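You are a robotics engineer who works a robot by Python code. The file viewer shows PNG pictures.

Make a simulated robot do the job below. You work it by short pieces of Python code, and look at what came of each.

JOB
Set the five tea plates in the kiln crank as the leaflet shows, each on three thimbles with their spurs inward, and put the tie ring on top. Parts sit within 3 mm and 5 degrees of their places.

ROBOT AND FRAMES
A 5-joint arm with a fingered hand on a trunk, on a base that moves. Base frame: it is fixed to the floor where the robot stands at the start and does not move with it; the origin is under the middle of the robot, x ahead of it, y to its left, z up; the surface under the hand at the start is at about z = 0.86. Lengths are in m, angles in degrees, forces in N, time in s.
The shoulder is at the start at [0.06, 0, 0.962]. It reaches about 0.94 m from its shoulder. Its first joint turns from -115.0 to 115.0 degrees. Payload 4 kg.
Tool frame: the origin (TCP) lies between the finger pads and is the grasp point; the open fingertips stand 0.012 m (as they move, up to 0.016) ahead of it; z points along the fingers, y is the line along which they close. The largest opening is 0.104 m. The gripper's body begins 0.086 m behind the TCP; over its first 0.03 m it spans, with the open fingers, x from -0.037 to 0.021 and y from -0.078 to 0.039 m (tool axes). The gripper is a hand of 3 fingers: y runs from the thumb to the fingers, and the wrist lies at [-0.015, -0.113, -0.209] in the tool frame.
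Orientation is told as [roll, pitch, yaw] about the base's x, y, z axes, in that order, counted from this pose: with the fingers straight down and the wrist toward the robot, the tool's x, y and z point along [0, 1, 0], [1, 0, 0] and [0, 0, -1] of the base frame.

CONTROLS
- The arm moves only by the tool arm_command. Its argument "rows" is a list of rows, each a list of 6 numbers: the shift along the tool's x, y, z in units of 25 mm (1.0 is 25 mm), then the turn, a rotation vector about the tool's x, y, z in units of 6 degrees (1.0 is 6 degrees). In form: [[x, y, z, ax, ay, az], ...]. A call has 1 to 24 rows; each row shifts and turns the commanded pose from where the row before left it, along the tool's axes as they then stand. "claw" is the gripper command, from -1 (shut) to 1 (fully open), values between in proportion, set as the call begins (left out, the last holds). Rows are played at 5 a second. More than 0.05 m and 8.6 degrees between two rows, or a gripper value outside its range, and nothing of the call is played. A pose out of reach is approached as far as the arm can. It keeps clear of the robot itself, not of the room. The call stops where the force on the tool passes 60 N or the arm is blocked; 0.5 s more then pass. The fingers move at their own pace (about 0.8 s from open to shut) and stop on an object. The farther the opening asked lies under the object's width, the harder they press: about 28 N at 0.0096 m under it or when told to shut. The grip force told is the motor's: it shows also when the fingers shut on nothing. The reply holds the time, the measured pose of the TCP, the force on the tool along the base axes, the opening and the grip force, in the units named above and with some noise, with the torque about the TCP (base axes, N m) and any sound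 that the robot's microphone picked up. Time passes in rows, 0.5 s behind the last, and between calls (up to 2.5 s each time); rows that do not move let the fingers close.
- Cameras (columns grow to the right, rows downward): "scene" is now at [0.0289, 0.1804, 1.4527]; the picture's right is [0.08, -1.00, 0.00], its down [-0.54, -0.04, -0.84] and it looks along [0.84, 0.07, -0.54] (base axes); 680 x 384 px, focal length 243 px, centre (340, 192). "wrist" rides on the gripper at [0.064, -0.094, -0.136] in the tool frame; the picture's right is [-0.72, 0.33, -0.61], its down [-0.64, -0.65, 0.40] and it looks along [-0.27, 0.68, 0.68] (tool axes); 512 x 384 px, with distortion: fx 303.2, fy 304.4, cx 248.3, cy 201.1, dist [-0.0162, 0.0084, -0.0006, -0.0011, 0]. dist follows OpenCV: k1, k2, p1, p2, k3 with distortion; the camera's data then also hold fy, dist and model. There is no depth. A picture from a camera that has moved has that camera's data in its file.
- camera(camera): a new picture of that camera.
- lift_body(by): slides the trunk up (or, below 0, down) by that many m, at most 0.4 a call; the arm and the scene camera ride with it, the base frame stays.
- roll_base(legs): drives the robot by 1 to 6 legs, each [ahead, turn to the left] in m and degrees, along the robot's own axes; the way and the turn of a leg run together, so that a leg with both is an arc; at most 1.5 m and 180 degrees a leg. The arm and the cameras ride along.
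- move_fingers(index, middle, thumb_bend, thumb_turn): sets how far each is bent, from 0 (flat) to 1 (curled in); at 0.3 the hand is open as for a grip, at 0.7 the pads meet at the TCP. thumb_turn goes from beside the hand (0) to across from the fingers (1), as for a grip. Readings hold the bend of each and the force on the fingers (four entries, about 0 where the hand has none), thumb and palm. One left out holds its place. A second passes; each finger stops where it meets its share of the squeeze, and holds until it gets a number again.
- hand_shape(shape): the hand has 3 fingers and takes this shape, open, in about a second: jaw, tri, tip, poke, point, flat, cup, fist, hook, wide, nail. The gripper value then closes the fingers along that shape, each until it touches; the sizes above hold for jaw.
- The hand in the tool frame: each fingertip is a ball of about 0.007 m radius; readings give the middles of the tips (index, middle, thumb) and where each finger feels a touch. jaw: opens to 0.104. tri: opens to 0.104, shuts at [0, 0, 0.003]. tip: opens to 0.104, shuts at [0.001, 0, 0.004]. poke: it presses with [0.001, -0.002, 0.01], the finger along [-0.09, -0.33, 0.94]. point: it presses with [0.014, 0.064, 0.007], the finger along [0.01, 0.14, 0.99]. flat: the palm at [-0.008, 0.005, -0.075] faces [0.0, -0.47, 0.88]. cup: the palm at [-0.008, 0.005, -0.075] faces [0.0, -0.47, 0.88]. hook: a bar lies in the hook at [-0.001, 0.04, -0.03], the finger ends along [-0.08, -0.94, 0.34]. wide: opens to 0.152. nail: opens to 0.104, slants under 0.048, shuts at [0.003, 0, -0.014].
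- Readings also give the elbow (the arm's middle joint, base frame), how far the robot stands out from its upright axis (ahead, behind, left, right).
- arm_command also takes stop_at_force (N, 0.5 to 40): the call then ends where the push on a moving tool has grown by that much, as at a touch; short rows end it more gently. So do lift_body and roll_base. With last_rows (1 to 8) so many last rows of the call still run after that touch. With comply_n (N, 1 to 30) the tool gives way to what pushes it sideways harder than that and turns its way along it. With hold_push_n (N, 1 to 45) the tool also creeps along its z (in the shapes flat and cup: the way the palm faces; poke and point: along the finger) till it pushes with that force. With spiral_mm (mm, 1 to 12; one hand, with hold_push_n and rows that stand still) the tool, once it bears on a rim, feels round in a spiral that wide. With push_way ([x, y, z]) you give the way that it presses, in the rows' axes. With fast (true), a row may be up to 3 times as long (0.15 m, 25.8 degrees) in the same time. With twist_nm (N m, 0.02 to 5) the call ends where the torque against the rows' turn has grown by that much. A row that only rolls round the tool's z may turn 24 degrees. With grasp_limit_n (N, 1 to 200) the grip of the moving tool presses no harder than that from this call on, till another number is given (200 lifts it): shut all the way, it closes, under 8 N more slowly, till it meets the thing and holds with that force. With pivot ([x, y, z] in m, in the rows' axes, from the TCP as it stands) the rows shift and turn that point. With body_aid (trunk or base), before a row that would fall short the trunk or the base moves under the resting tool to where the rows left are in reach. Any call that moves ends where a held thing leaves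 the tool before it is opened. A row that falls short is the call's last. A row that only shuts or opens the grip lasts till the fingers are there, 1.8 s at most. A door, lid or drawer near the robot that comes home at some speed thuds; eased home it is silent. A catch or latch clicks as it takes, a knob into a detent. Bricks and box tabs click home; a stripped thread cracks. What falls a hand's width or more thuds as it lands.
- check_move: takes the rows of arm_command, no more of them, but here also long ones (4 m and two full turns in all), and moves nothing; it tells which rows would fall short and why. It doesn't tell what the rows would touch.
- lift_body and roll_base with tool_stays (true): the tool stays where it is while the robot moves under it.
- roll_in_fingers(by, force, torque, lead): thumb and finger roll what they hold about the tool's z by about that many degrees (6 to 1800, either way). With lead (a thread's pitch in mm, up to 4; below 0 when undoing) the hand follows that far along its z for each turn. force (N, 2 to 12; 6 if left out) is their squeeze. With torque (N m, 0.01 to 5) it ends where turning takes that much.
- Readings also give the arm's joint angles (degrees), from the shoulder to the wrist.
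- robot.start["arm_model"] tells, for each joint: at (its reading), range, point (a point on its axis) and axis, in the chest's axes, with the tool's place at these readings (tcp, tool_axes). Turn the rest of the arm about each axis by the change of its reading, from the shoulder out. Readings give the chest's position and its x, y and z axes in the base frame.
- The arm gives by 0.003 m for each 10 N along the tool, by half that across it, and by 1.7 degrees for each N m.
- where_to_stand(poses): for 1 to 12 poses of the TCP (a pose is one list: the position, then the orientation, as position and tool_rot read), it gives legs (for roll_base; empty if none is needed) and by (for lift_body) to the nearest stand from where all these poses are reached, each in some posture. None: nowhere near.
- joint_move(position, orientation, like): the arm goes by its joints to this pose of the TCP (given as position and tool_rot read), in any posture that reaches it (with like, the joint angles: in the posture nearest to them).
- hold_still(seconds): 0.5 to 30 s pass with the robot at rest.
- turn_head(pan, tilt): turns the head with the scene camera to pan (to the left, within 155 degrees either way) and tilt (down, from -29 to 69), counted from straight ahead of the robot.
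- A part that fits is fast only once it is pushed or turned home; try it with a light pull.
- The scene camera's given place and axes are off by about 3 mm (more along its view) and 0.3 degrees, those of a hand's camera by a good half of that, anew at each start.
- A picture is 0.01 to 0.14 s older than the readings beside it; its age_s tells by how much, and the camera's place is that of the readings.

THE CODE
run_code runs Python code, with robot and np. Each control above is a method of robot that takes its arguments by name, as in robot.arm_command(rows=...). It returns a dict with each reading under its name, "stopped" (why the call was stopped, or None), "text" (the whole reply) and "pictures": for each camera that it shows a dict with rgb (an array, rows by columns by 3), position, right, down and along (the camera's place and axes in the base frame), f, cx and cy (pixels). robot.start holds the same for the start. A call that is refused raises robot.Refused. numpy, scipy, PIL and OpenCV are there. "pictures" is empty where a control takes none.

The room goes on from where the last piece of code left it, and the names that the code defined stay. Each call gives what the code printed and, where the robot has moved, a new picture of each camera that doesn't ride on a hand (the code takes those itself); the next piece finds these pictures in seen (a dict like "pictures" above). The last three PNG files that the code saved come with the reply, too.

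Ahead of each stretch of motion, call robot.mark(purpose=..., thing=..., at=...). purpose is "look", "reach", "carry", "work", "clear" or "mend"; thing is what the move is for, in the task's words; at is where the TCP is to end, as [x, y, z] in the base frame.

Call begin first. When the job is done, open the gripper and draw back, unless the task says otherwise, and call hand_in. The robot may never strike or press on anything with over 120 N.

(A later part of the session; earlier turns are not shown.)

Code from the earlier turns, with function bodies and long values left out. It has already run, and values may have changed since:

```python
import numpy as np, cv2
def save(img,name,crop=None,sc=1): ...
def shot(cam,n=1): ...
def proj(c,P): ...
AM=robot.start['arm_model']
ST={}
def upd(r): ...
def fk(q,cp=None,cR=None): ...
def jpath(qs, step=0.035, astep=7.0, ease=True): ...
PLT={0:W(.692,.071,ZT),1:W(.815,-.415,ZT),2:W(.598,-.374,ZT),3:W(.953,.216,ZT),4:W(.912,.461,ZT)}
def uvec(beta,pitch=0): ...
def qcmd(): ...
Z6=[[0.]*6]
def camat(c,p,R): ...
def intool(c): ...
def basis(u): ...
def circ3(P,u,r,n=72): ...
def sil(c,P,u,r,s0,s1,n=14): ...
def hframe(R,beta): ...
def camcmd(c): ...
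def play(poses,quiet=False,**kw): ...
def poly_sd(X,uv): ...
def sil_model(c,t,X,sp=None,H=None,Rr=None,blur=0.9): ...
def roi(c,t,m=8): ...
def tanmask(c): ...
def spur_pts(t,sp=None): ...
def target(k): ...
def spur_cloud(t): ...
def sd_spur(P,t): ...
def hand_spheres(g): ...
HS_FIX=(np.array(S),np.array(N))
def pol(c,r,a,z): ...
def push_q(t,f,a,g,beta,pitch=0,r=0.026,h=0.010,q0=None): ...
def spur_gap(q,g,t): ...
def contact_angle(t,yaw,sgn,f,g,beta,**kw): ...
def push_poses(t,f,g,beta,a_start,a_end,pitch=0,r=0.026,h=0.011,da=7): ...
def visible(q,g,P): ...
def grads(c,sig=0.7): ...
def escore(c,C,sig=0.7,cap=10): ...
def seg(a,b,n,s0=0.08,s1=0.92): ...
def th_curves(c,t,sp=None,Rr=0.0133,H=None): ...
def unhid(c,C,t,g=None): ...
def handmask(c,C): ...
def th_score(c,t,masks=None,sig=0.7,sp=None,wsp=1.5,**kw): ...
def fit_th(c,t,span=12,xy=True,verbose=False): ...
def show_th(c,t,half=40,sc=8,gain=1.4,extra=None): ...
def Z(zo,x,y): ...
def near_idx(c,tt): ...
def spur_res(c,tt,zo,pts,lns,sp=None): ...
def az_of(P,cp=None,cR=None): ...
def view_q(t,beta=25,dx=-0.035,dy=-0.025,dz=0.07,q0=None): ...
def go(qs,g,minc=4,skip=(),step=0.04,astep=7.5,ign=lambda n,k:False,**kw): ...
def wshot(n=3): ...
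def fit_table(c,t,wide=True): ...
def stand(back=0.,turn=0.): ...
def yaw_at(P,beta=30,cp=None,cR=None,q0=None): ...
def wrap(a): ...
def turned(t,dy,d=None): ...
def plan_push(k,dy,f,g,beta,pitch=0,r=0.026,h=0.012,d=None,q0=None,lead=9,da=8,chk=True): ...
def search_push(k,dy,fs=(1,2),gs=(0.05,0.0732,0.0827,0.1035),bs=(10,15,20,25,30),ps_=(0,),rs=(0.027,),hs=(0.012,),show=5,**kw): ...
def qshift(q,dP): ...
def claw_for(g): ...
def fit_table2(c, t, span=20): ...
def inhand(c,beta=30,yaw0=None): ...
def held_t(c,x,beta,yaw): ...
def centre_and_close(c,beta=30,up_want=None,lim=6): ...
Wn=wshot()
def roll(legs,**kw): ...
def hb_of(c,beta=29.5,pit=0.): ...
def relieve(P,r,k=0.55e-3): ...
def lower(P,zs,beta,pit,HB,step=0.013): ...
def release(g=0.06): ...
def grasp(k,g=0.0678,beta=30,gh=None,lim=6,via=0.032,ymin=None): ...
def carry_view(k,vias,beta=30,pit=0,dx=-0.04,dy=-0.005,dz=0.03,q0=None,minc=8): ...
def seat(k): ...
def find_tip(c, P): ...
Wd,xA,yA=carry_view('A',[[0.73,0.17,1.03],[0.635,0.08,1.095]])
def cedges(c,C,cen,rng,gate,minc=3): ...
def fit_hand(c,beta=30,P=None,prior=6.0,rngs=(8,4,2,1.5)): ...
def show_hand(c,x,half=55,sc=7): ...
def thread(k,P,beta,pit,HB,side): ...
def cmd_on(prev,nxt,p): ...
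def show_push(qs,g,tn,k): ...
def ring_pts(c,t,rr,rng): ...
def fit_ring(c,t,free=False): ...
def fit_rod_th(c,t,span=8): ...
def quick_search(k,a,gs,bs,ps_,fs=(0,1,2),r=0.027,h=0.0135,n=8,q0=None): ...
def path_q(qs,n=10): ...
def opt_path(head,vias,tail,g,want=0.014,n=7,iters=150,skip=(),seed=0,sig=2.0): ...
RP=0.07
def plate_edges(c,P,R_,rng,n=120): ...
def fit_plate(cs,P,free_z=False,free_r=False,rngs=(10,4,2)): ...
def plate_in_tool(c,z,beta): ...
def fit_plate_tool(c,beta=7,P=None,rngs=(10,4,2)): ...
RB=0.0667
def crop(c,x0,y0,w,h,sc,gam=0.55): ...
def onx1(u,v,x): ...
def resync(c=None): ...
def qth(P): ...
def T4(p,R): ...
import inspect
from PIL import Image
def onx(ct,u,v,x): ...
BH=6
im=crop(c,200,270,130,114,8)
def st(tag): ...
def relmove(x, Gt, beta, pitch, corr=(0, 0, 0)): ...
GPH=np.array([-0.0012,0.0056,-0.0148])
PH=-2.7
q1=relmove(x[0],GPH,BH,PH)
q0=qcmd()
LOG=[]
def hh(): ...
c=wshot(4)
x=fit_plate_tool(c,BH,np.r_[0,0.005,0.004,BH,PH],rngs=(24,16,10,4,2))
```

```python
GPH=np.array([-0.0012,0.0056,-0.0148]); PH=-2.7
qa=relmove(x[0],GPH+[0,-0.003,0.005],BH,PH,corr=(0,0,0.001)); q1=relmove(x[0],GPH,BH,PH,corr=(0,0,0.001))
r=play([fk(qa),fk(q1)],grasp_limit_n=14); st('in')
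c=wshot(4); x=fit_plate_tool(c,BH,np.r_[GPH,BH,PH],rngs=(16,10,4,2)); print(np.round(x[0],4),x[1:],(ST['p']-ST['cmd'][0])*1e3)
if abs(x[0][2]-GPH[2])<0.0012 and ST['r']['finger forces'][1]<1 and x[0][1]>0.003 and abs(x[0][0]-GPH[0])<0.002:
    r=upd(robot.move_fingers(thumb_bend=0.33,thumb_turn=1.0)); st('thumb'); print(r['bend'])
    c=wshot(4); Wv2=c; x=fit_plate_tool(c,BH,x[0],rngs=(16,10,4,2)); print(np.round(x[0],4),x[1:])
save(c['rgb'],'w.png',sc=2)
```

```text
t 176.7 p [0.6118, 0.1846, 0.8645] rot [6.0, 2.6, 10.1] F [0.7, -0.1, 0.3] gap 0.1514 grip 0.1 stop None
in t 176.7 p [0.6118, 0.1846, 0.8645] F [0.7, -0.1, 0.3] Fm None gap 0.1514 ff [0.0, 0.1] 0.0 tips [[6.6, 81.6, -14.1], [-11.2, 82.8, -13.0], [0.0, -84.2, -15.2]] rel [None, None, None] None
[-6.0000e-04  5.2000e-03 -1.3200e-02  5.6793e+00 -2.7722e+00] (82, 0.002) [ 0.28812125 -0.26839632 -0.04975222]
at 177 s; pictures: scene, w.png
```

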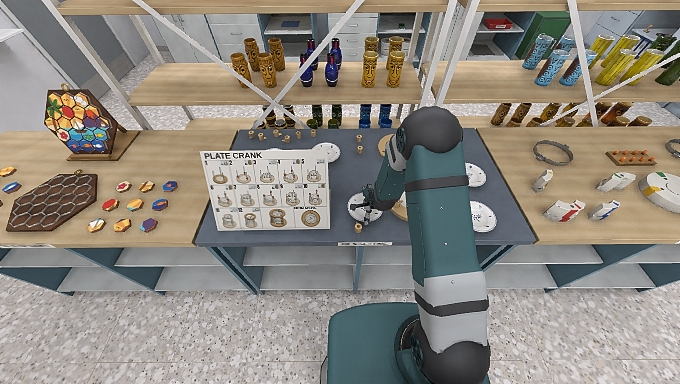

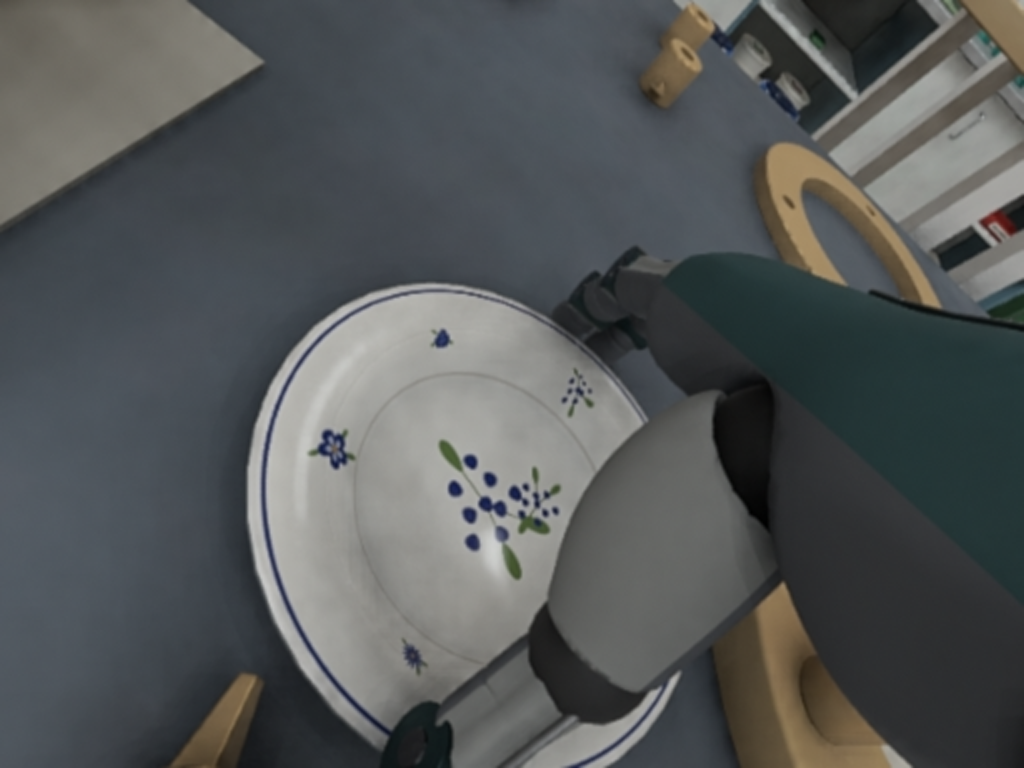

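```python
q1=qshift(qcmd(),[-0.0005,0,-0.002])
r=play([fk(q1)],quiet=True); st('in')
r=upd(robot.move_fingers(thumb_bend=0.33,thumb_turn=1.0)); st('thumb'); print(r['bend'],r['ft_torque'])
c=wshot(4); Wv2=c; x=fit_plate_tool(c,BH,x[0],rngs=(16,10,4,2)); print(np.round(x[0],4),x[1:])
save(c['rgb'],'w.png',sc=2)
```

```text
in t 177.1 p [0.6115, 0.1855, 0.8615] F [-0.4, -0.1, -0.5] Fm None gap 0.1515 ff [0.0, 0.1] 0.1 tips [[6.6, 81.6, -14.1], [-11.2, 82.8, -13.0], [0.0, -84.2, -15.2]] rel [None, None, None] None
thumb t 178.4 p [0.6095, 0.1855, 0.8648] F [-2.0, -0.7, 5.5] Fm [-0.82, -0.92, 2.47] gap 0.1364 ff [4.9, 5.2] 13.2 tips [[6.2, 86.9, -18.4], [-11.5, 87.5, -16.1], [9.4, -62.7, 0.1]] rel [[-1.6, -5.5, -0.6], [0.2, -4.3, -0.7], [-0.2, 8.9, -6.7]] None
[0.1, 0.13, 0.16, 0.95] [0.01, 0.19, 0.02]
[ 6.0000e-04  1.3200e-02 -1.4900e-02  6.3266e+00 -4.9952e+00] (100, 0.0)
at 178 s; pictures: scene, w.png
```

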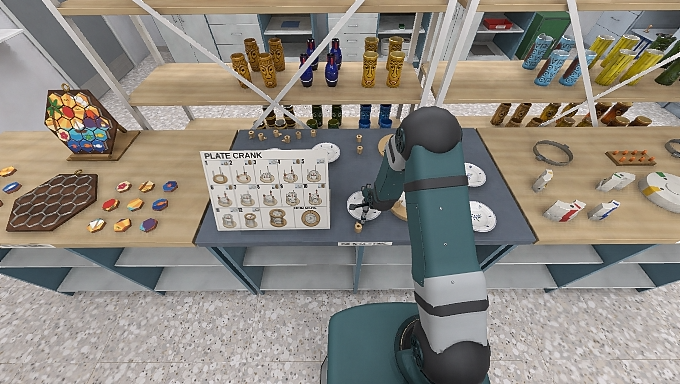

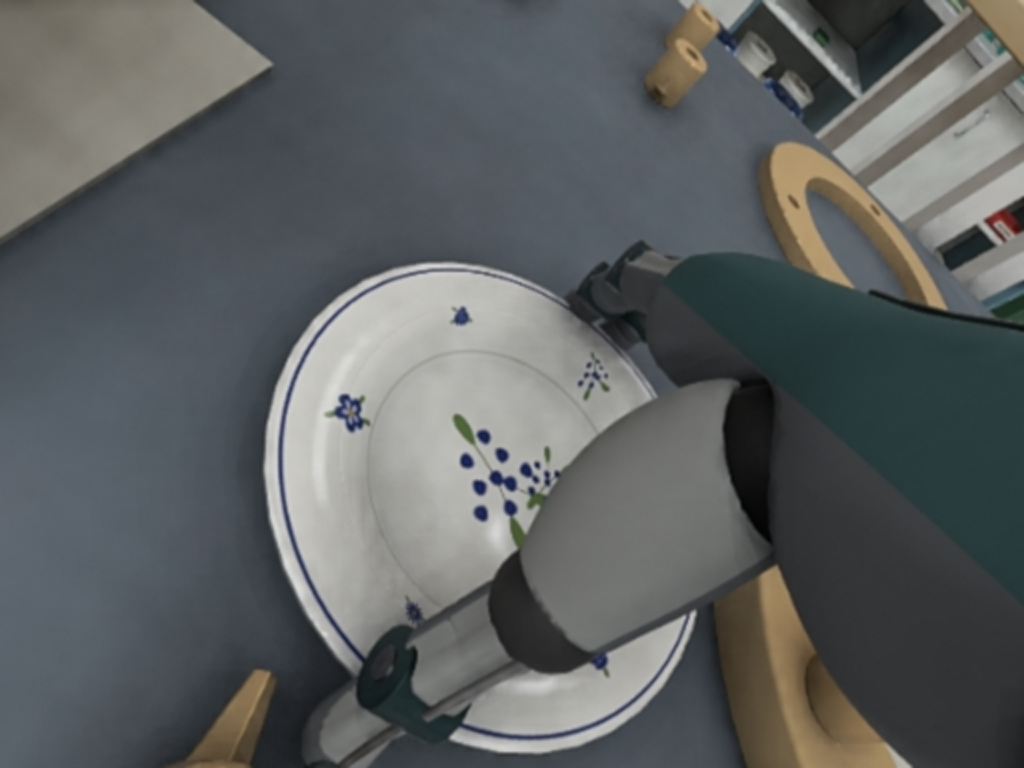

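```python
q0=qcmd(); LOG=[]
robot.mark(purpose='carry',thing='tea plate',at=[0.699,-0.0005,0.89])
r=play([fk(qshift(q0,[0,0,d])) for d in (0.003,0.007,0.012)],quiet=True); st('lifted')
LOG.append(shot('wrist',1))
for i in range(2):
    if hh() is None or hh()<0: break
    r=upd(robot.hold_still(seconds=0.7)); st('hold'); LOG.append(shot('wrist',1))
for c in LOG: x=fit_plate_tool(c,BH,x[0],rngs=(16,10,4,2)); print(np.round(x[0],4),x[1:])
save(c['rgb'],'w.png',sc=2)
```

```text
lifted t 179.5 p [0.6106, 0.1849, 0.8765] F [-2.1, 0.5, 5.4] Fm None gap 0.1291 ff [2.8, 2.4] 6.9 tips [[6.1, 84.7, -16.0], [-10.7, 86.1, -15.1], [7.3, -56.7, 2.1]] rel [[-0.4, -6.0, -1.8], [0.0, -5.2, -1.8], [-0.1, 2.3, 5.3]] None
[ 1.40000e-03  1.21000e-02 -7.70000e-03  7.77030e+00 -1.04643e+01] (110, 0.002)
at 179 s; pictures: scene, w.png
```

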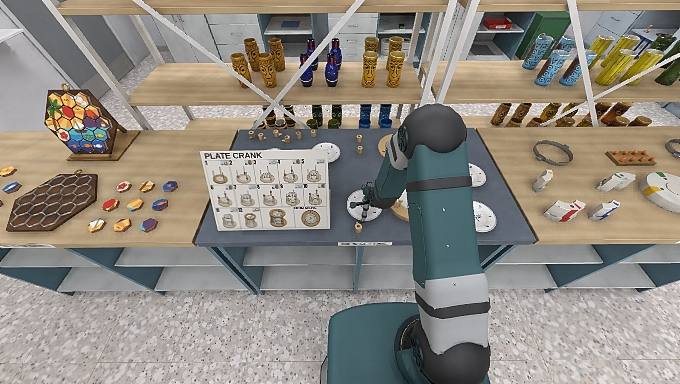

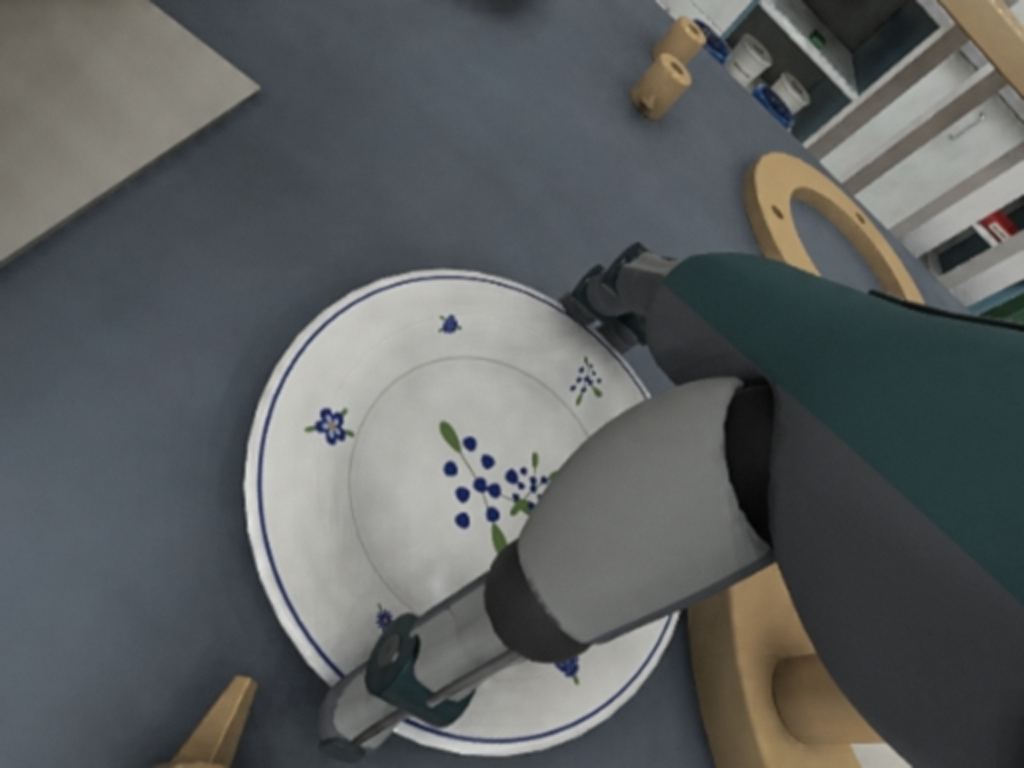

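```python
robot.mark(purpose='mend',thing='tea plate',at=[0.648,0.196,0.877])
q0=qcmd(); dv=np.array([0.037,0.012,0])
r=play([fk(qshift(q0,dv*s)) for s in (0.15,0.4,0.65,0.87,1.0)],quiet=True); st('slid')
r=upd(robot.move_fingers(index=0.02,middle=0.02)); st('fingers off')
c=wshot(3); x=fit_plate_tool(c,BH,x[0],rngs=(24,16,10,4,2)); print(np.round(x[0],4),x[1:])
save(c['rgb'],'w.png',sc=2)
```

```text
slid t 180.9 p [0.6467, 0.1945, 0.8771] F [-2.3, 0.0, 7.6] Fm None gap 0.1215 ff [2.1, 0.1] 7.3 tips [[8.0, 84.0, -15.4], [-10.2, 82.8, -13.7], [1.8, -51.2, 4.1]] rel [[-0.8, -9.4, -9.0], None, [-1.7, 1.2, 5.1]] None
fingers off t 182.1 p [0.6483, 0.1964, 0.8763] F [1.7, -1.3, 4.0] Fm [-0.29, -0.07, 3.8] gap 0.1377 ff [0.0, 2.6] 2.7 tips [[9.6, 94.7, -24.4], [-11.0, 80.9, -5.4], [0.9, -55.1, 2.5]] rel [None, [1.2, -10.4, -27.9], [-0.4, 1.8, 6.0]] None
[-4.00000e-04  4.80000e-03 -1.19000e-02  9.58150e+00 -1.84805e+01] (101, 0.003)
at 182 s; pictures: scene, w.png
```

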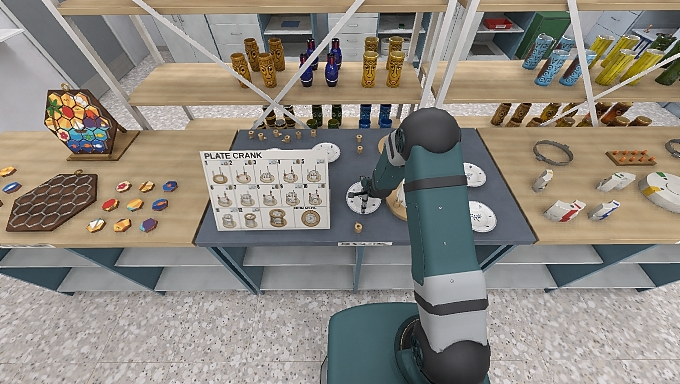

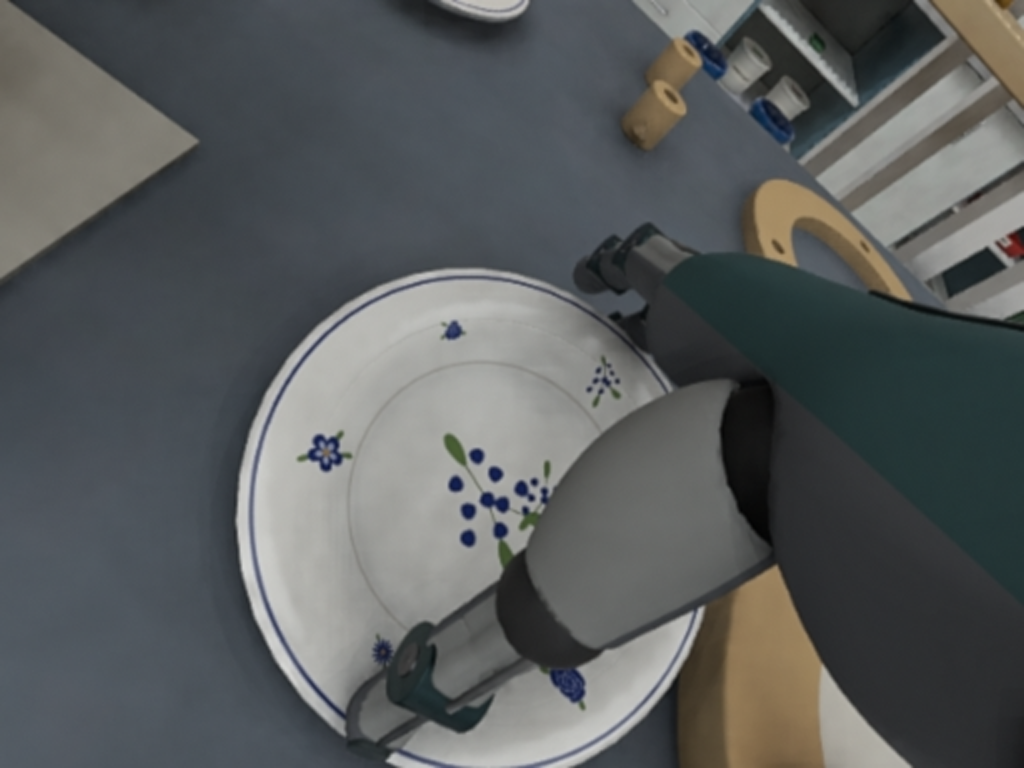

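```python
robot.mark(purpose='clear',thing='tea plate',at=[0.656,0.198,0.90])
q0=qcmd(); u=np.array([0.98,0.2,0])
r=play([fk(qshift(q0,u*a+[0,0,h])) for a,h in ((0.003,0.001),(0.006,0.0025),(0.007,0.004),(0.008,0.006),(0.008,0.008),(0.008,0.011),(0.008,0.016),(0.008,0.024))],quiet=True); st('up')
c=wshot(4); Wx=c; x=fit_plate_tool(c,BH,np.r_[0,-0.002,0.022,BH,PH],rngs=(30,24,16,10,4,2)); print(np.round(x[0],4),x[1:]); print(ST['p']+ST['R']@x[0][:3])
save(c['rgb'],'w.png',sc=2)
print(AM if not isinstance(AM,dict) else {k:v for k,v in AM.items()})
```

```text
up t 183.1 p [0.6512, 0.1973, 0.8779] F [-0.8, -0.7, 2.3] Fm None gap 0.1373 ff [0.0, 0.1] 3.0 tips [[9.6, 94.7, -24.4], [-10.7, 93.9, -10.6], [1.4, -53.5, 2.9]] rel [None, None, [-1.7, 1.0, 6.2]] stopped in row 3: the held thing left the tool; the commanded pose is now the measured one
[-2.90000e-03  6.70000e-03 -7.40000e-03  8.47090e+00 -1.39373e+01] (106, 0.0)
[0.65882144 0.19497151 0.88461154]
{'at': [-35.31, 0.66, 0.0, 107.06, 0.0, 35.28, 0.76], 'range': [[-112.0, 112.0], [-18.0, 155.0], [0.0, 0.0], [2.0, 147.0], [0.0, 0.0], [-115.0, 115.0], [-172.0, 172.0]], 'point': [[0.06, -0.0001, -0.0999], [0.06, -0.0001, 0.0001], [0.061, 0.0005, 0.1019], [0.0937, 0.0237, 0.339], [0.1912, 0.0927, 0.34], [0.3786, 0.2255, 0.2666], [0.413, 0.2499, 0.2107]], 'axis': [[0.0, 0.0001, -1.0], [-0.578, 0.8161, 0.0001], [0.0, 0.0, 0.0], [-0.578, 0.8161, 0.0001], [0.0, 0.0, 0.0], [-0.578, 0.8161, 0.0001], [0.4911, 0.3479, -0.7986]], 'slides': [False, False, False, False, False, False, False], 'tcp': [0.4624, 0.3039, 0.0575], 'tool_axes': [[-0.5693, 0.8221, 0.0081], [0.8221, 0.5693, 0.0], [-0.0046, 0.0066, -1.0]]}
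at 183 s; pictures: scene, w.png
```

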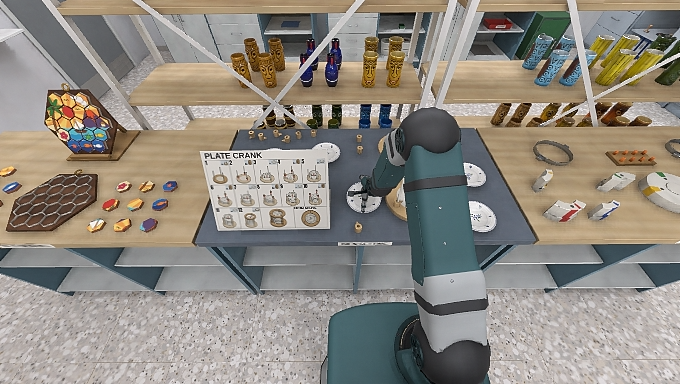

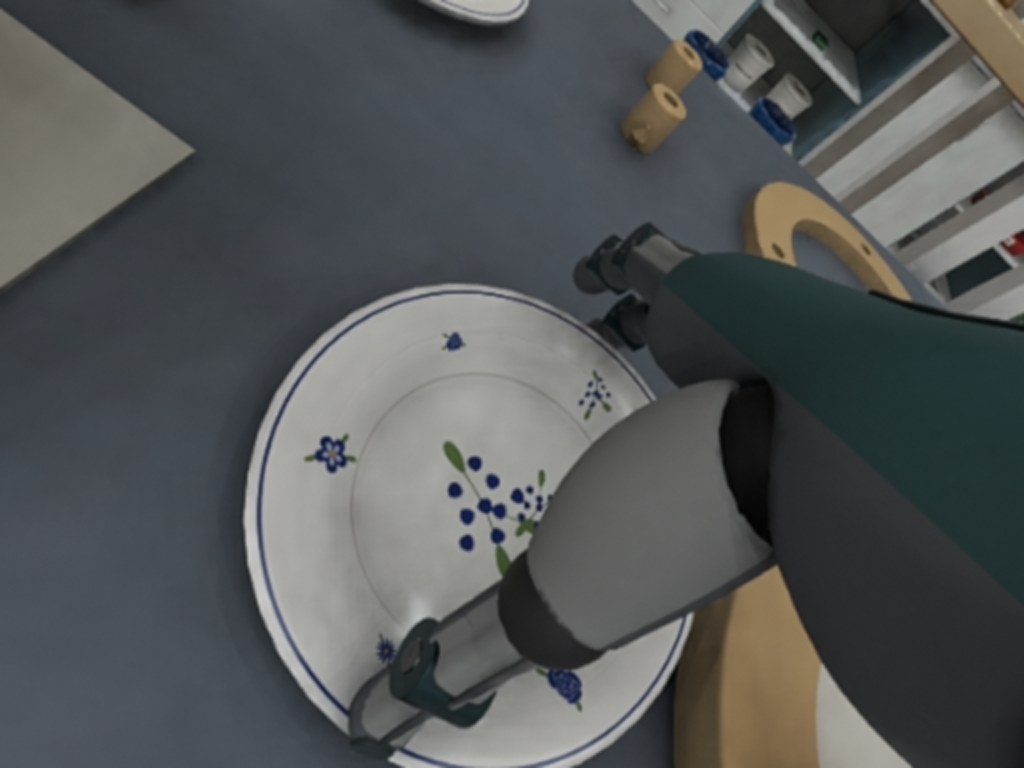

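```python
q0=qcmd()
r=play([fk(qshift(q0,u*a+[0,0,h])) for a,h in ((0.001,0.0015),(0.002,0.003),(0.002,0.0045),(0.002,0.006),(0.002,0.008),(0.002,0.011),(0.002,0.016),(0.002,0.024))],quiet=True); st('up')
c=wshot(6); Wx=c; x=fit_plate_tool(c,BH,np.r_[0,0.003,0.022,BH,PH],rngs=(30,24,16,10,4,2)); print(np.round(x[0],4),x[1:]); print(ST['p']+ST['R']@x[0][:3])
save(c['rgb'],'w.png',sc=2)
save(Wd['rgb'],'a.png',sc=2); save(Wn['rgb'],'b.png',sc=2)
```

```text
up t 185.2 p [0.6531, 0.1983, 0.9014] F [-0.5, -0.1, 0.0] Fm None gap 0.1336 ff [0.0, 0.0] 0.0 tips [[11.5, 93.9, -21.8], [-10.7, 102.9, -16.5], [1.3, -51.8, 4.4]] rel [None, None, None] None
[-0.0073  0.0111  0.0224  5.721  -3.0548] (93, 0.0)
[0.66370216 0.1951743  0.87781371]
at 185 s; pictures: scene, w.png, a.png, b.png
```

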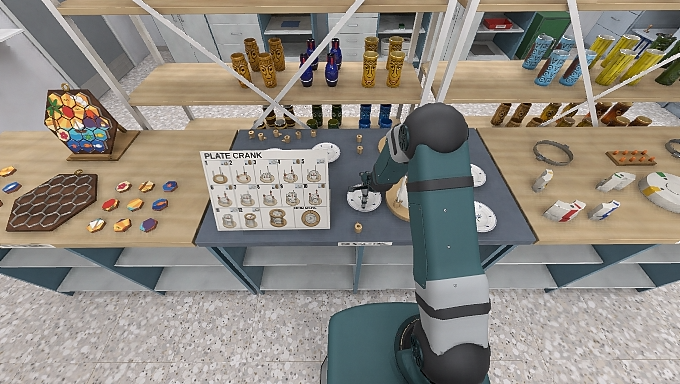

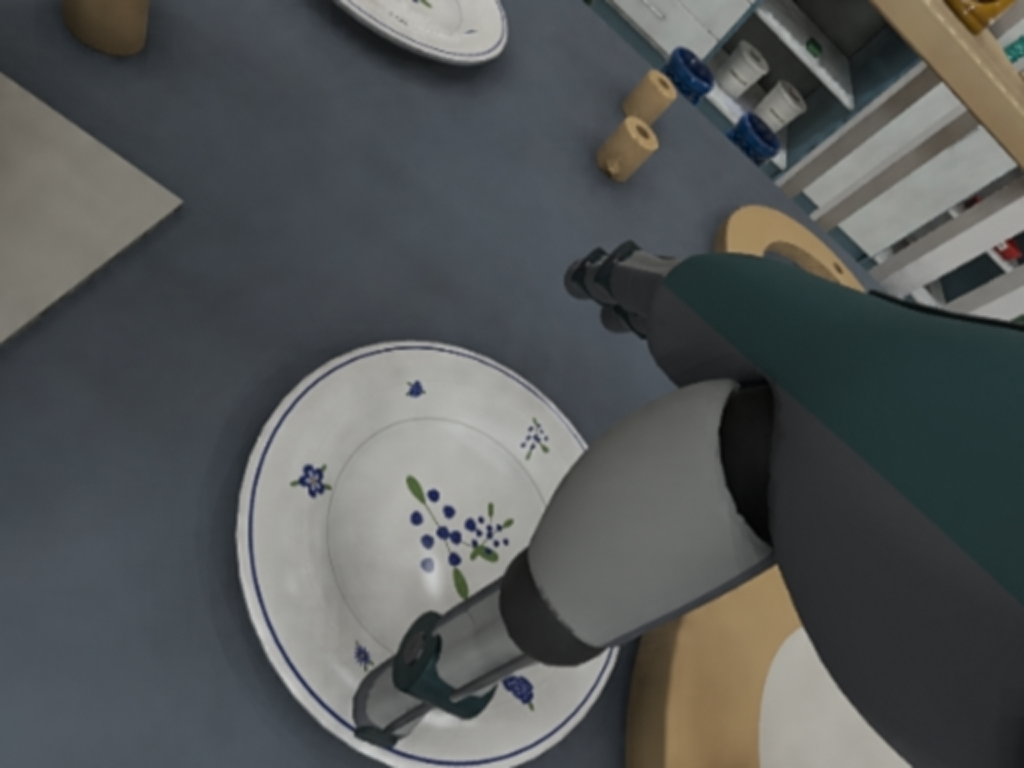

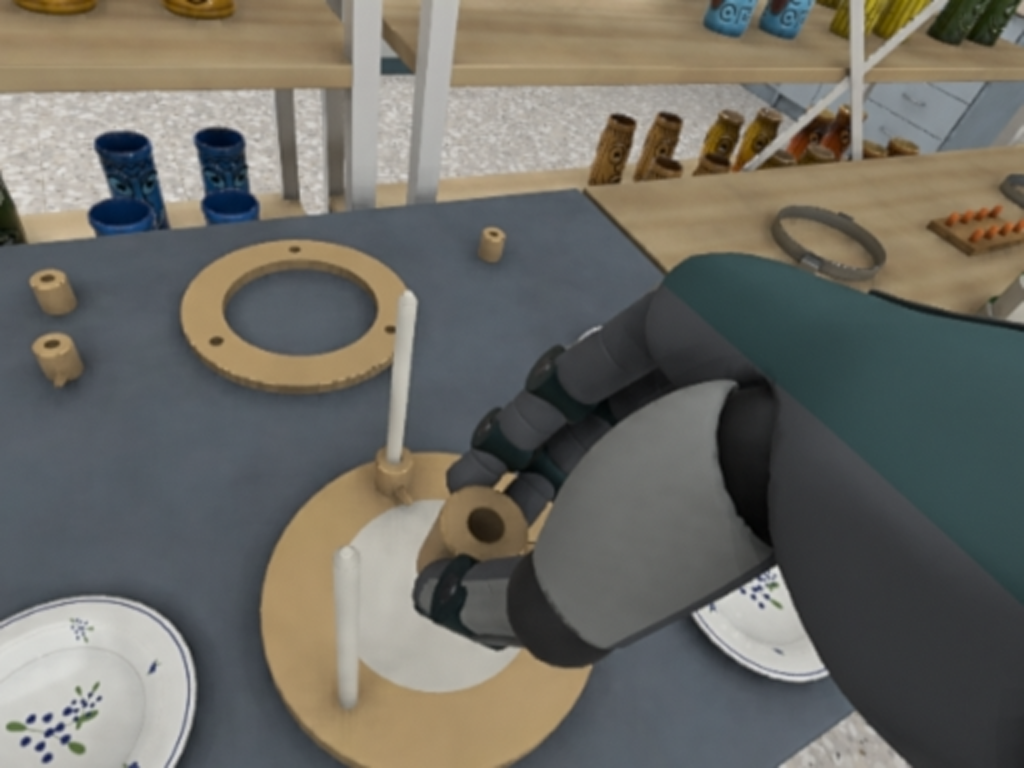

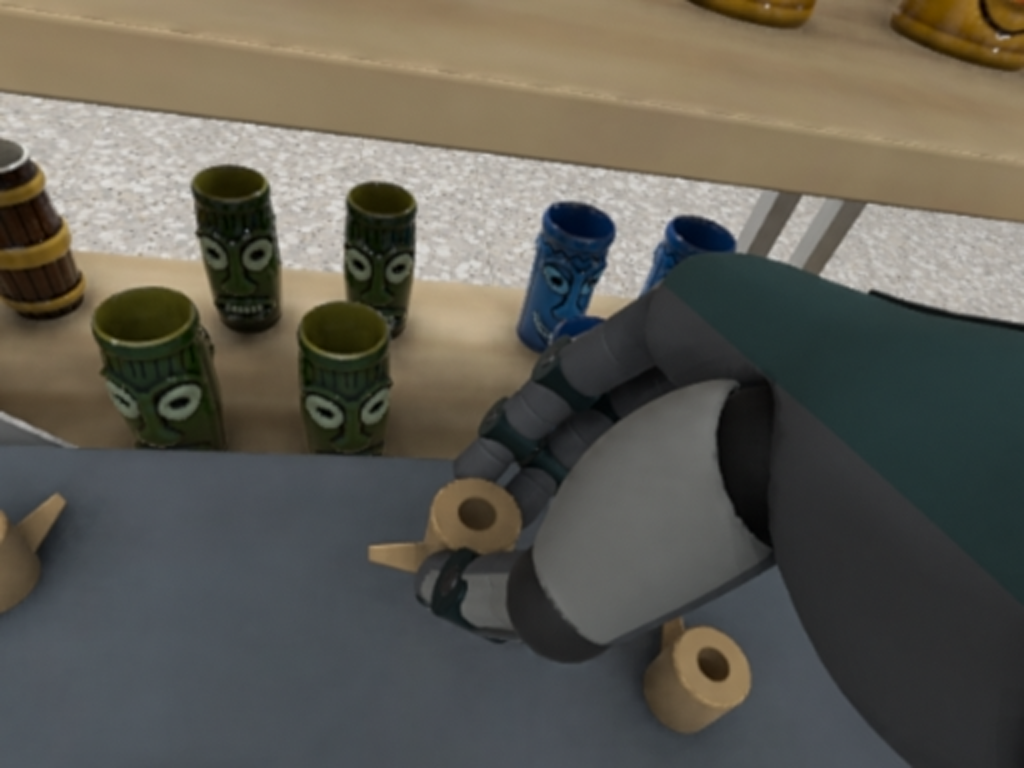

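```python
PLT[0]=np.array([0.6637,0.1952,0.86])
from scipy.ndimage import map_coordinates, gaussian_filter
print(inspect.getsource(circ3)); print(RB,RP)
ct=intool(Wx); xx=x[0]; uu=uvec(xx[3],xx[4]); L=Wx['rgb'].astype(float).mean(2); Lh=L-gaussian_filter(L,2.5)
def score(r,h):
    C=circ3(xx[:3]+h*uu,uu,r,360); uv=proj(ct,C); m=(uv[:,0]<215)|(uv[:,1]<235)
    v=map_coordinates(Lh,uv[m].T[::-1],order=1); return np.median(v)
rs=np.arange(0.036,0.071,0.0002); hs=np.arange(-0.003,0.016,0.0004)
Sx_=np.array([[score(r,h) for r in rs] for h in hs])
import matplotlib; matplotlib.use('Agg'); import matplotlib.pyplot as plt
plt.figure(figsize=(11,6)); plt.imshow(np.clip(Sx_,-4,2),extent=[rs[0]*1e3,rs[-1]*1e3,hs[-1]*1e3,hs[0]*1e3],aspect='equal'); plt.colorbar(); plt.savefig('a.png'); plt.close()
for lo,hi in ((0.038,0.048),(0.048,0.06),(0.063,0.069)):
    m=(rs>=lo)&(rs<hi); i,j=np.unravel_index(np.argmin(Sx_[:,m]),Sx_[:,m].shape); print(rs[m][j],hs[i],Sx_[:,m].min())
im=crop(Wx,160,0,110,45,10,0.7); im2=cv2.resize(Wx['rgb'][160:384,110:320],None,fx=5,fy=5,interpolation=cv2.INTER_CUBIC).astype(float)
Image.fromarray(im).save('b.png'); Image.fromarray(np.clip((im2-130)*3,0,255).astype(np.uint8)).save('c.png')
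```

```text
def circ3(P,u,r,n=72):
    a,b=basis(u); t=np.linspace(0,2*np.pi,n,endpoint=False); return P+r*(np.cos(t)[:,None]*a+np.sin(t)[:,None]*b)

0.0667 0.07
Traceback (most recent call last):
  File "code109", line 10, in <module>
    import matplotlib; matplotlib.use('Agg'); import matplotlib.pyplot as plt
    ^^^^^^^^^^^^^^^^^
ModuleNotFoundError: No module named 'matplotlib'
at 185 s; pictures: none, as the robot has not moved
```

```python
im=np.clip((Sx_+3)/5*255,0,255).astype(np.uint8); im=cv2.resize(im,None,fx=6,fy=12,interpolation=cv2.INTER_NEAREST); Image.fromarray(im).save('a.png')
for lo,hi in ((0.038,0.048),(0.048,0.06),(0.063,0.069)):
    m=(rs>=lo)&(rs<hi); i,j=np.unravel_index(np.argmin(Sx_[:,m]),Sx_[:,m].shape); print(rs[m][j],hs[i],Sx_[:,m].min())
im=crop(Wx,160,0,110,45,10,0.7); im2=cv2.resize(Wx['rgb'][160:384,110:320],None,fx=5,fy=5,interpolation=cv2.INTER_CUBIC).astype(float)
Image.fromarray(im).save('b.png'); Image.fromarray(np.clip((im2-130)*3,0,255).astype(np.uint8)).save('c.png')
```

```text
0.042799999999999956 0.008200000000000006 -7.208735293233465
0.04879999999999992 0.003800000000000003 -0.778549577823393
0.0667999999999998 -0.000599999999999999 -43.53101833170553
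at 185 s; pictures: a.png, b.png, c.png
```

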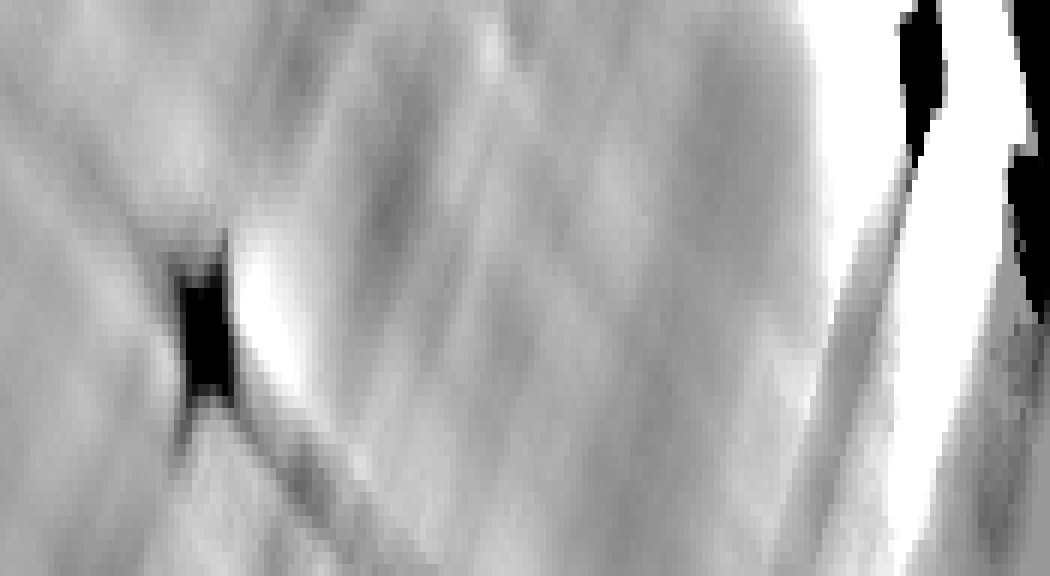

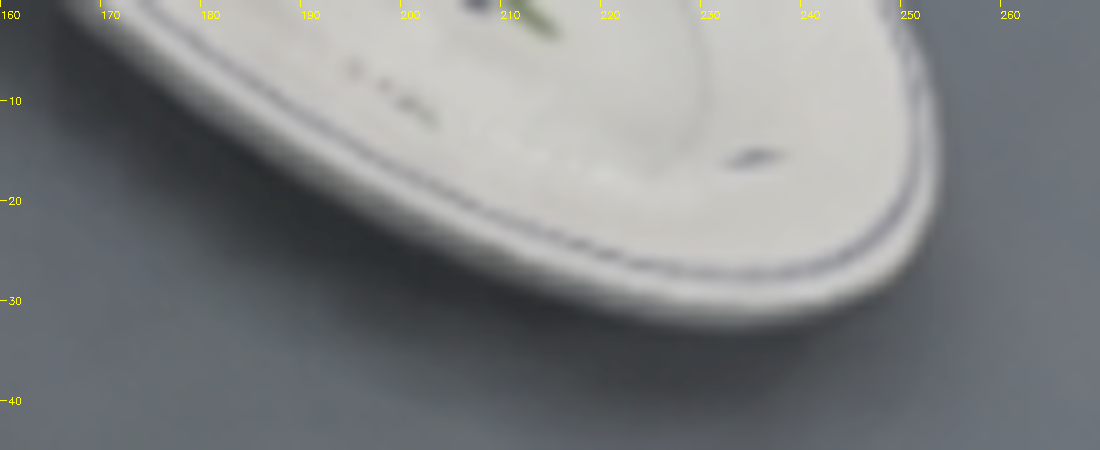

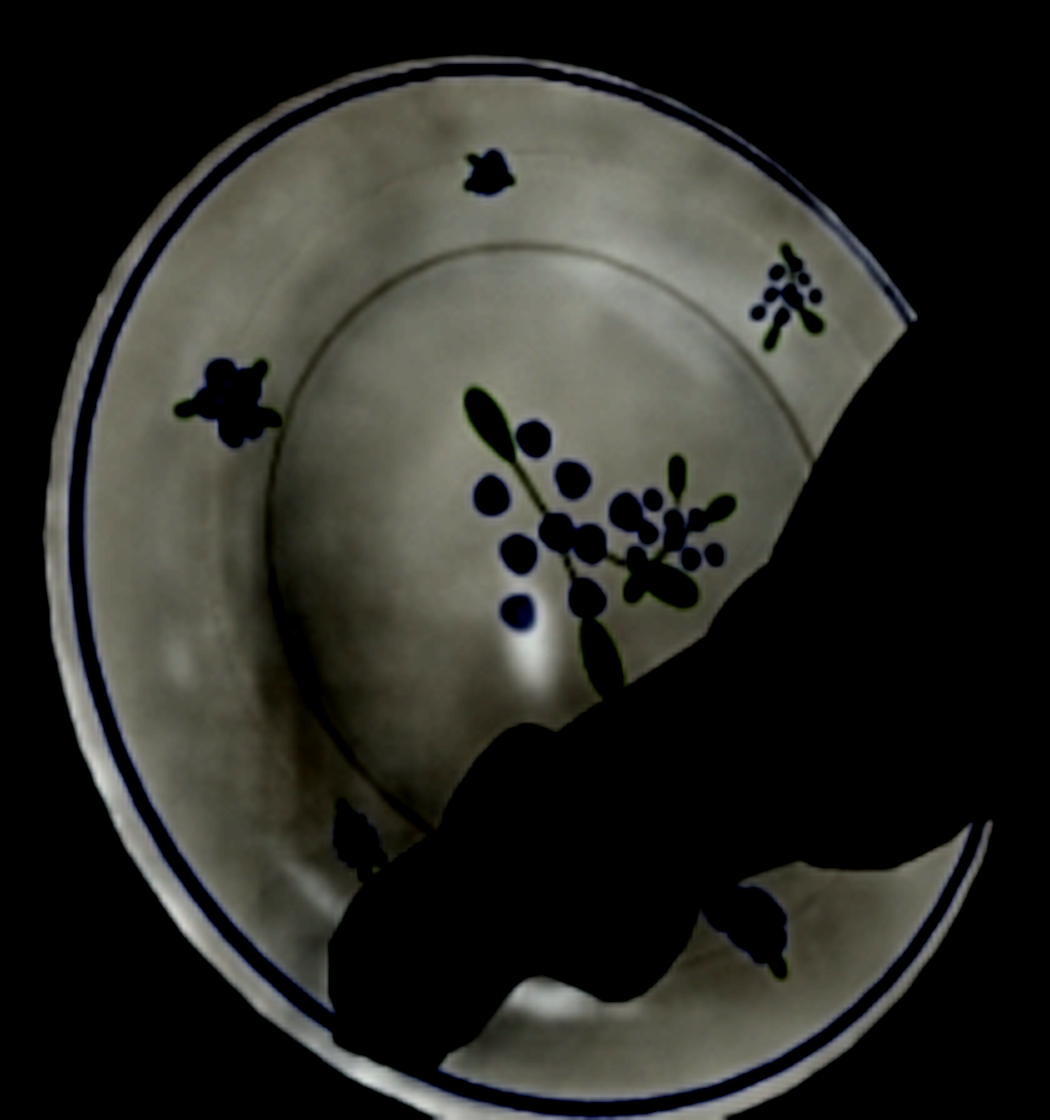

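```python
rs=np.arange(0.046,0.060,0.0002); hs=np.arange(-0.002,0.008,0.0003); tot=np.zeros((len(hs),len(rs)))
for nm,x0 in (('cw',[-0.001,-0.001,0,4,2]),('Wt',[-0.0011,0.0161,-0.0142,4.4,-7.3]),('Wu',[-0.0015,0.0175,-0.0188,4.4,-8.3]),('Wv',[-0.0009,0.0081,-0.0138,5.7,-3.4]),('Wv2',[0.0006,0.0132,-0.0149,6.3,-5]),('Wx',list(x[0]))):
    c_=globals()[nm]; xx=fit_plate_tool(c_,6,np.array(x0))[0]; ct=intool(c_); uu=uvec(xx[3],xx[4]); L=c_['rgb'].astype(float).mean(2); Lh=gaussian_filter(L,0.6)-gaussian_filter(L,2.0)
    for i,h in enumerate(hs):
        for j,r_ in enumerate(rs):
            uv=proj(ct,circ3(xx[:3]+h*uu,uu,r_,240)); m=((uv[:,0]<200)&(uv[:,1]<340))|(uv[:,1]<215); tot[i,j]+=np.median(map_coordinates(Lh,uv[m].T[::-1],order=1))
for f_ in (np.argmin,np.argmax):
    i,j=np.unravel_index(f_(tot),tot.shape); print(rs[j],hs[i],tot[i,j])
im=np.clip((tot-tot.min())/np.ptp(tot)*255,0,255).astype(np.uint8); Image.fromarray(cv2.resize(im,None,fx=10,fy=15,interpolation=cv2.INTER_NEAREST)).save('a.png')
Image.fromarray(crop(Wd,200,130,150,200,5,0.6)).save('b.png')
ct=intool(Wd)
for nm,uv,xs in (('DIP',(242.5,213),(0.0135,0.015,0.0165)),('PIP',(268,184),(0.015,0.0165,0.018)),('tIP',(221,290),(0.009,0.010,0.011))):
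    for xx in xs: print(nm,np.round(onx(ct,*uv,xx),4))
print(HS_FIX[0].round(3).tolist(),HS_FIX[1])
```

```text
0.053399999999999954 -0.0017000000000000001 -2.098787526402316
0.05219999999999996 -0.0014000000000000002 6.563550290090924
DIP [ 0.0135  0.0237 -0.0073]
DIP [ 0.015   0.0202 -0.0111]
DIP [ 0.0165  0.0167 -0.0149]
PIP [ 0.015   0.0362 -0.0268]
PIP [ 0.0165  0.0322 -0.0301]
PIP [ 0.018   0.0282 -0.0334]
tIP [ 0.009  -0.0291 -0.015 ]
tIP [ 0.01   -0.0303 -0.0172]
tIP [ 0.011  -0.0315 -0.0193]
[[-0.022, 0.02, -0.085, 0.015], [-0.022, 0.0, -0.09, 0.015], [-0.022, -0.02, -0.1, 0.015], [-0.022, -0.04, -0.105, 0.015], [-0.022, -0.06, -0.115, 0.015], [-0.022, 0.0, -0.11, 0.015], [-0.022, -0.02, -0.12, 0.015], [-0.007, 0.02, -0.085, 0.015], [-0.007, 0.0, -0.09, 0.015], [-0.007, -0.02, -0.1, 0.015], [-0.007, -0.04, -0.105, 0.015], [-0.007, -0.06, -0.115, 0.015], [-0.007, 0.0, -0.11, 0.015], [-0.007, -0.02, -0.12, 0.015], [0.008, 0.02, -0.085, 0.015], [0.008, 0.0, -0.09, 0.015], [0.008, -0.02, -0.1, 0.015], [0.008, -0.04, -0.105, 0.015], [0.008, -0.06, -0.115, 0.015], [0.008, 0.0, -0.11, 0.015], [0.008, -0.02, -0.12, 0.015], [0.018, -0.059, -0.137, 0.012], [0.014, -0.046, -0.147, 0.012], [0.002, -0.037, -0.155, 0.012], [-0.015, -0.033, -0.157, 0.012], [-0.031, -0.037, -0.155, 0.012], [-0.044, -0.046, -0.147, 0.012], [-0.048, -0.059, -0.137, 0.012], [-0.044, -0.073, -0.127, 0.012], [-0.032, -0.082, -0.12, 0.012], [-0.015, -0.086, -0.117, 0.012], [0.002, -0.082, -0.12, 0.012], [0.014, -0.073, -0.127, 0.012], [0.018, -0.071, -0.153, 0.012], [0.014, -0.058, -0.163, 0.012], [0.002, -0.049, -0.17, 0.012], [-0.015, -0.045, -0.173, 0.012], [-0.031, -0.049, -0.17, 0.012], [-0.044, -0.058, -0.163, 0.012], [-0.048, -0.071, -0.153, 0.012], [-0.044, -0.085, -0.143, 0.012], [-0.032, -0.094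, -0.136, 0.012], [-0.015, -0.098, -0.133, 0.012], [0.002, -0.094, -0.136, 0.012], [0.014, -0.085, -0.143, 0.012], [0.018, -0.083, -0.169, 0.012], [0.014, -0.07, -0.179, 0.012], [0.002, -0.061, -0.186, 0.012], [-0.015, -0.057, -0.189, 0.012], [-0.031, -0.061, -0.186, 0.012], [-0.044, -0.07, -0.179, 0.012], [-0.048, -0.083, -0.169, 0.012], [-0.044, -0.097, -0.159, 0.012], [-0.032, -0.106, -0.152, 0.012], [-0.015, -0.11, -0.149, 0.012], [0.002, -0.106, -0.152, 0.012], [0.014, -0.097, -0.159, 0.012], [0.018, -0.095, -0.185, 0.012], [0.014, -0.082, -0.195, 0.012], [0.002, -0.073, -0.202, 0.012], [-0.015, -0.069, -0.205, 0.012], [-0.031, -0.073, -0.202, 0.012], [-0.044, -0.082, -0.195, 0.012], [-0.048, -0.095, -0.185, 0.012], [-0.044, -0.109, -0.175, 0.012], [-0.032, -0.118, -0.168, 0.012], [-0.015, -0.122, -0.165, 0.012], [0.002, -0.118, -0.168, 0.012], [0.014, -0.109, -0.175, 0.012], [-0.015, -0.114, -0.209, 0.056], [0.067, -0.101, -0.143, 0.018], [0.057, -0.094, -0.14, 0.008], [0.046, -0.088, -0.137, 0.008], [0.036, -0.081, -0.134, 0.008], [0.025, -0.075, -0.131, 0.008], [0.015, -0.068, -0.128, 0.008]] ['palm' 'palm' 'palm' 'palm' 'palm' 'palm' 'palm' 'palm' 'palm' 'palm'
 'palm' 'palm' 'palm' 'palm' 'palm' 'palm' 'palm' 'palm' 'palm' 'palm'
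 'palm' 'roll' 'roll' 'roll' 'roll' 'roll' 'roll' 'roll' 'roll' 'roll'
 'roll' 'roll' 'roll' 'roll' 'roll' 'roll' 'roll' 'roll' 'roll' 'roll'
 'roll' 'roll' 'roll' 'roll' 'roll' 'roll' 'roll' 'roll' 'roll' 'roll'
 'roll' 'roll' 'roll' 'roll' 'roll' 'roll' 'roll' 'roll' 'roll' 'roll'
 'roll' 'roll' 'roll' 'roll' 'roll' 'roll' 'roll' 'roll' 'roll' 'wrist'
 'cam' 'bracket' 'bracket' 'bracket' 'bracket' 'bracket']
at 185 s; pictures: a.png, b.png
```

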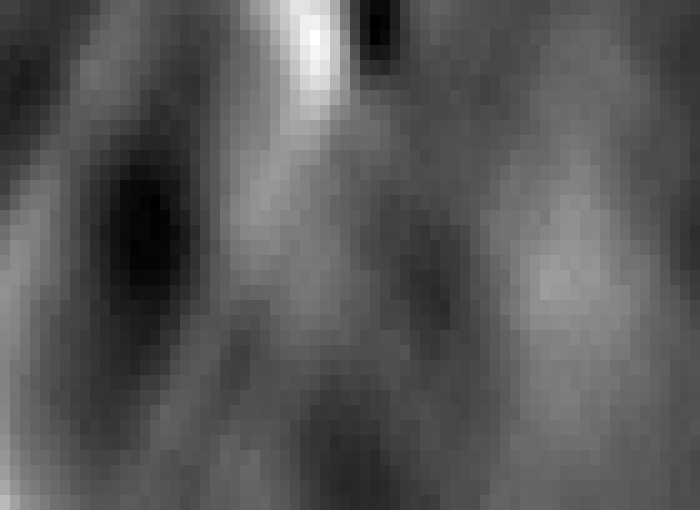

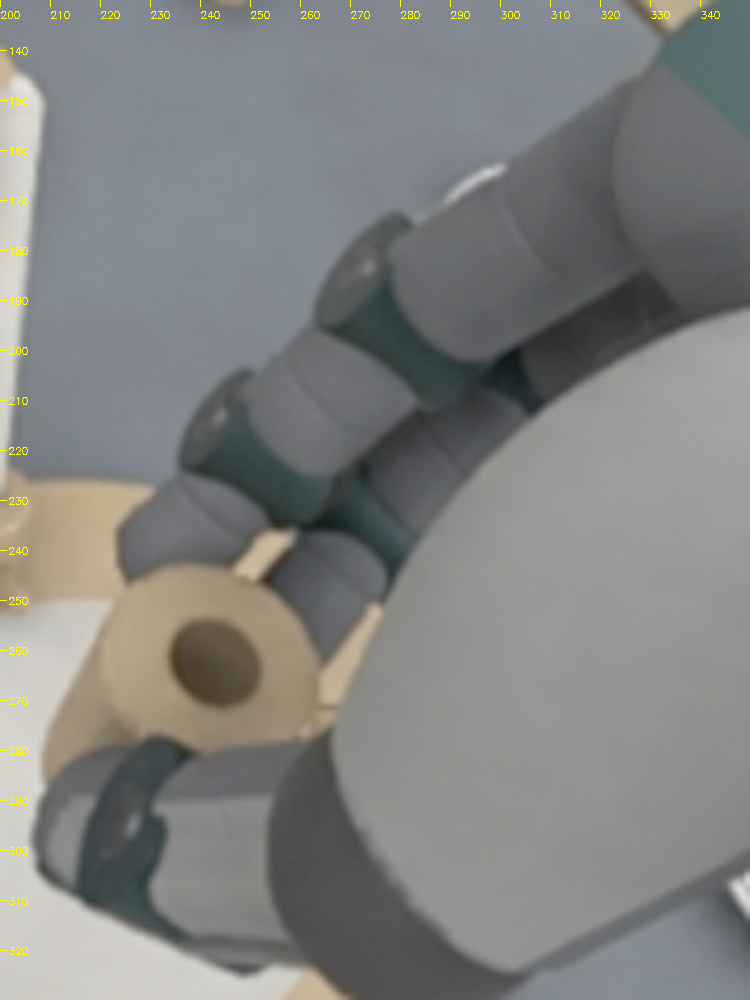

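```python
cs=shot('scene',6)
Image.fromarray(crop(cs,440,190,110,70,10,0.8)).save('a.png'); Image.fromarray(crop(cs,290,215,120,45,9,0.8)).save('b.png')
print(PLT,fit_plate([cs],np.r_[PLT[0][:2],0.8776],rngs=(4,2)),fit_plate([cs],np.r_[PLT[2][:2],0.8776],rngs=(4,2)))
```

```text
{0: array([0.6637, 0.1952, 0.86  ]), 1: array([ 0.8808, -0.2357,  0.86  ]), 2: array([ 0.6625, -0.2402,  0.86  ]), 3: array([0.8945, 0.4148, 0.86  ]), 4: array([0.79845438, 0.63775827, 0.86      ])} (array([0.66188488, 0.19044123, 0.8776    , 0.07      ]), [76], 0.44) (array([ 0.66010518, -0.24460507,  0.8776    ,  0.07      ]), [60], 0.24)
at 185 s; pictures: a.png, b.png
```

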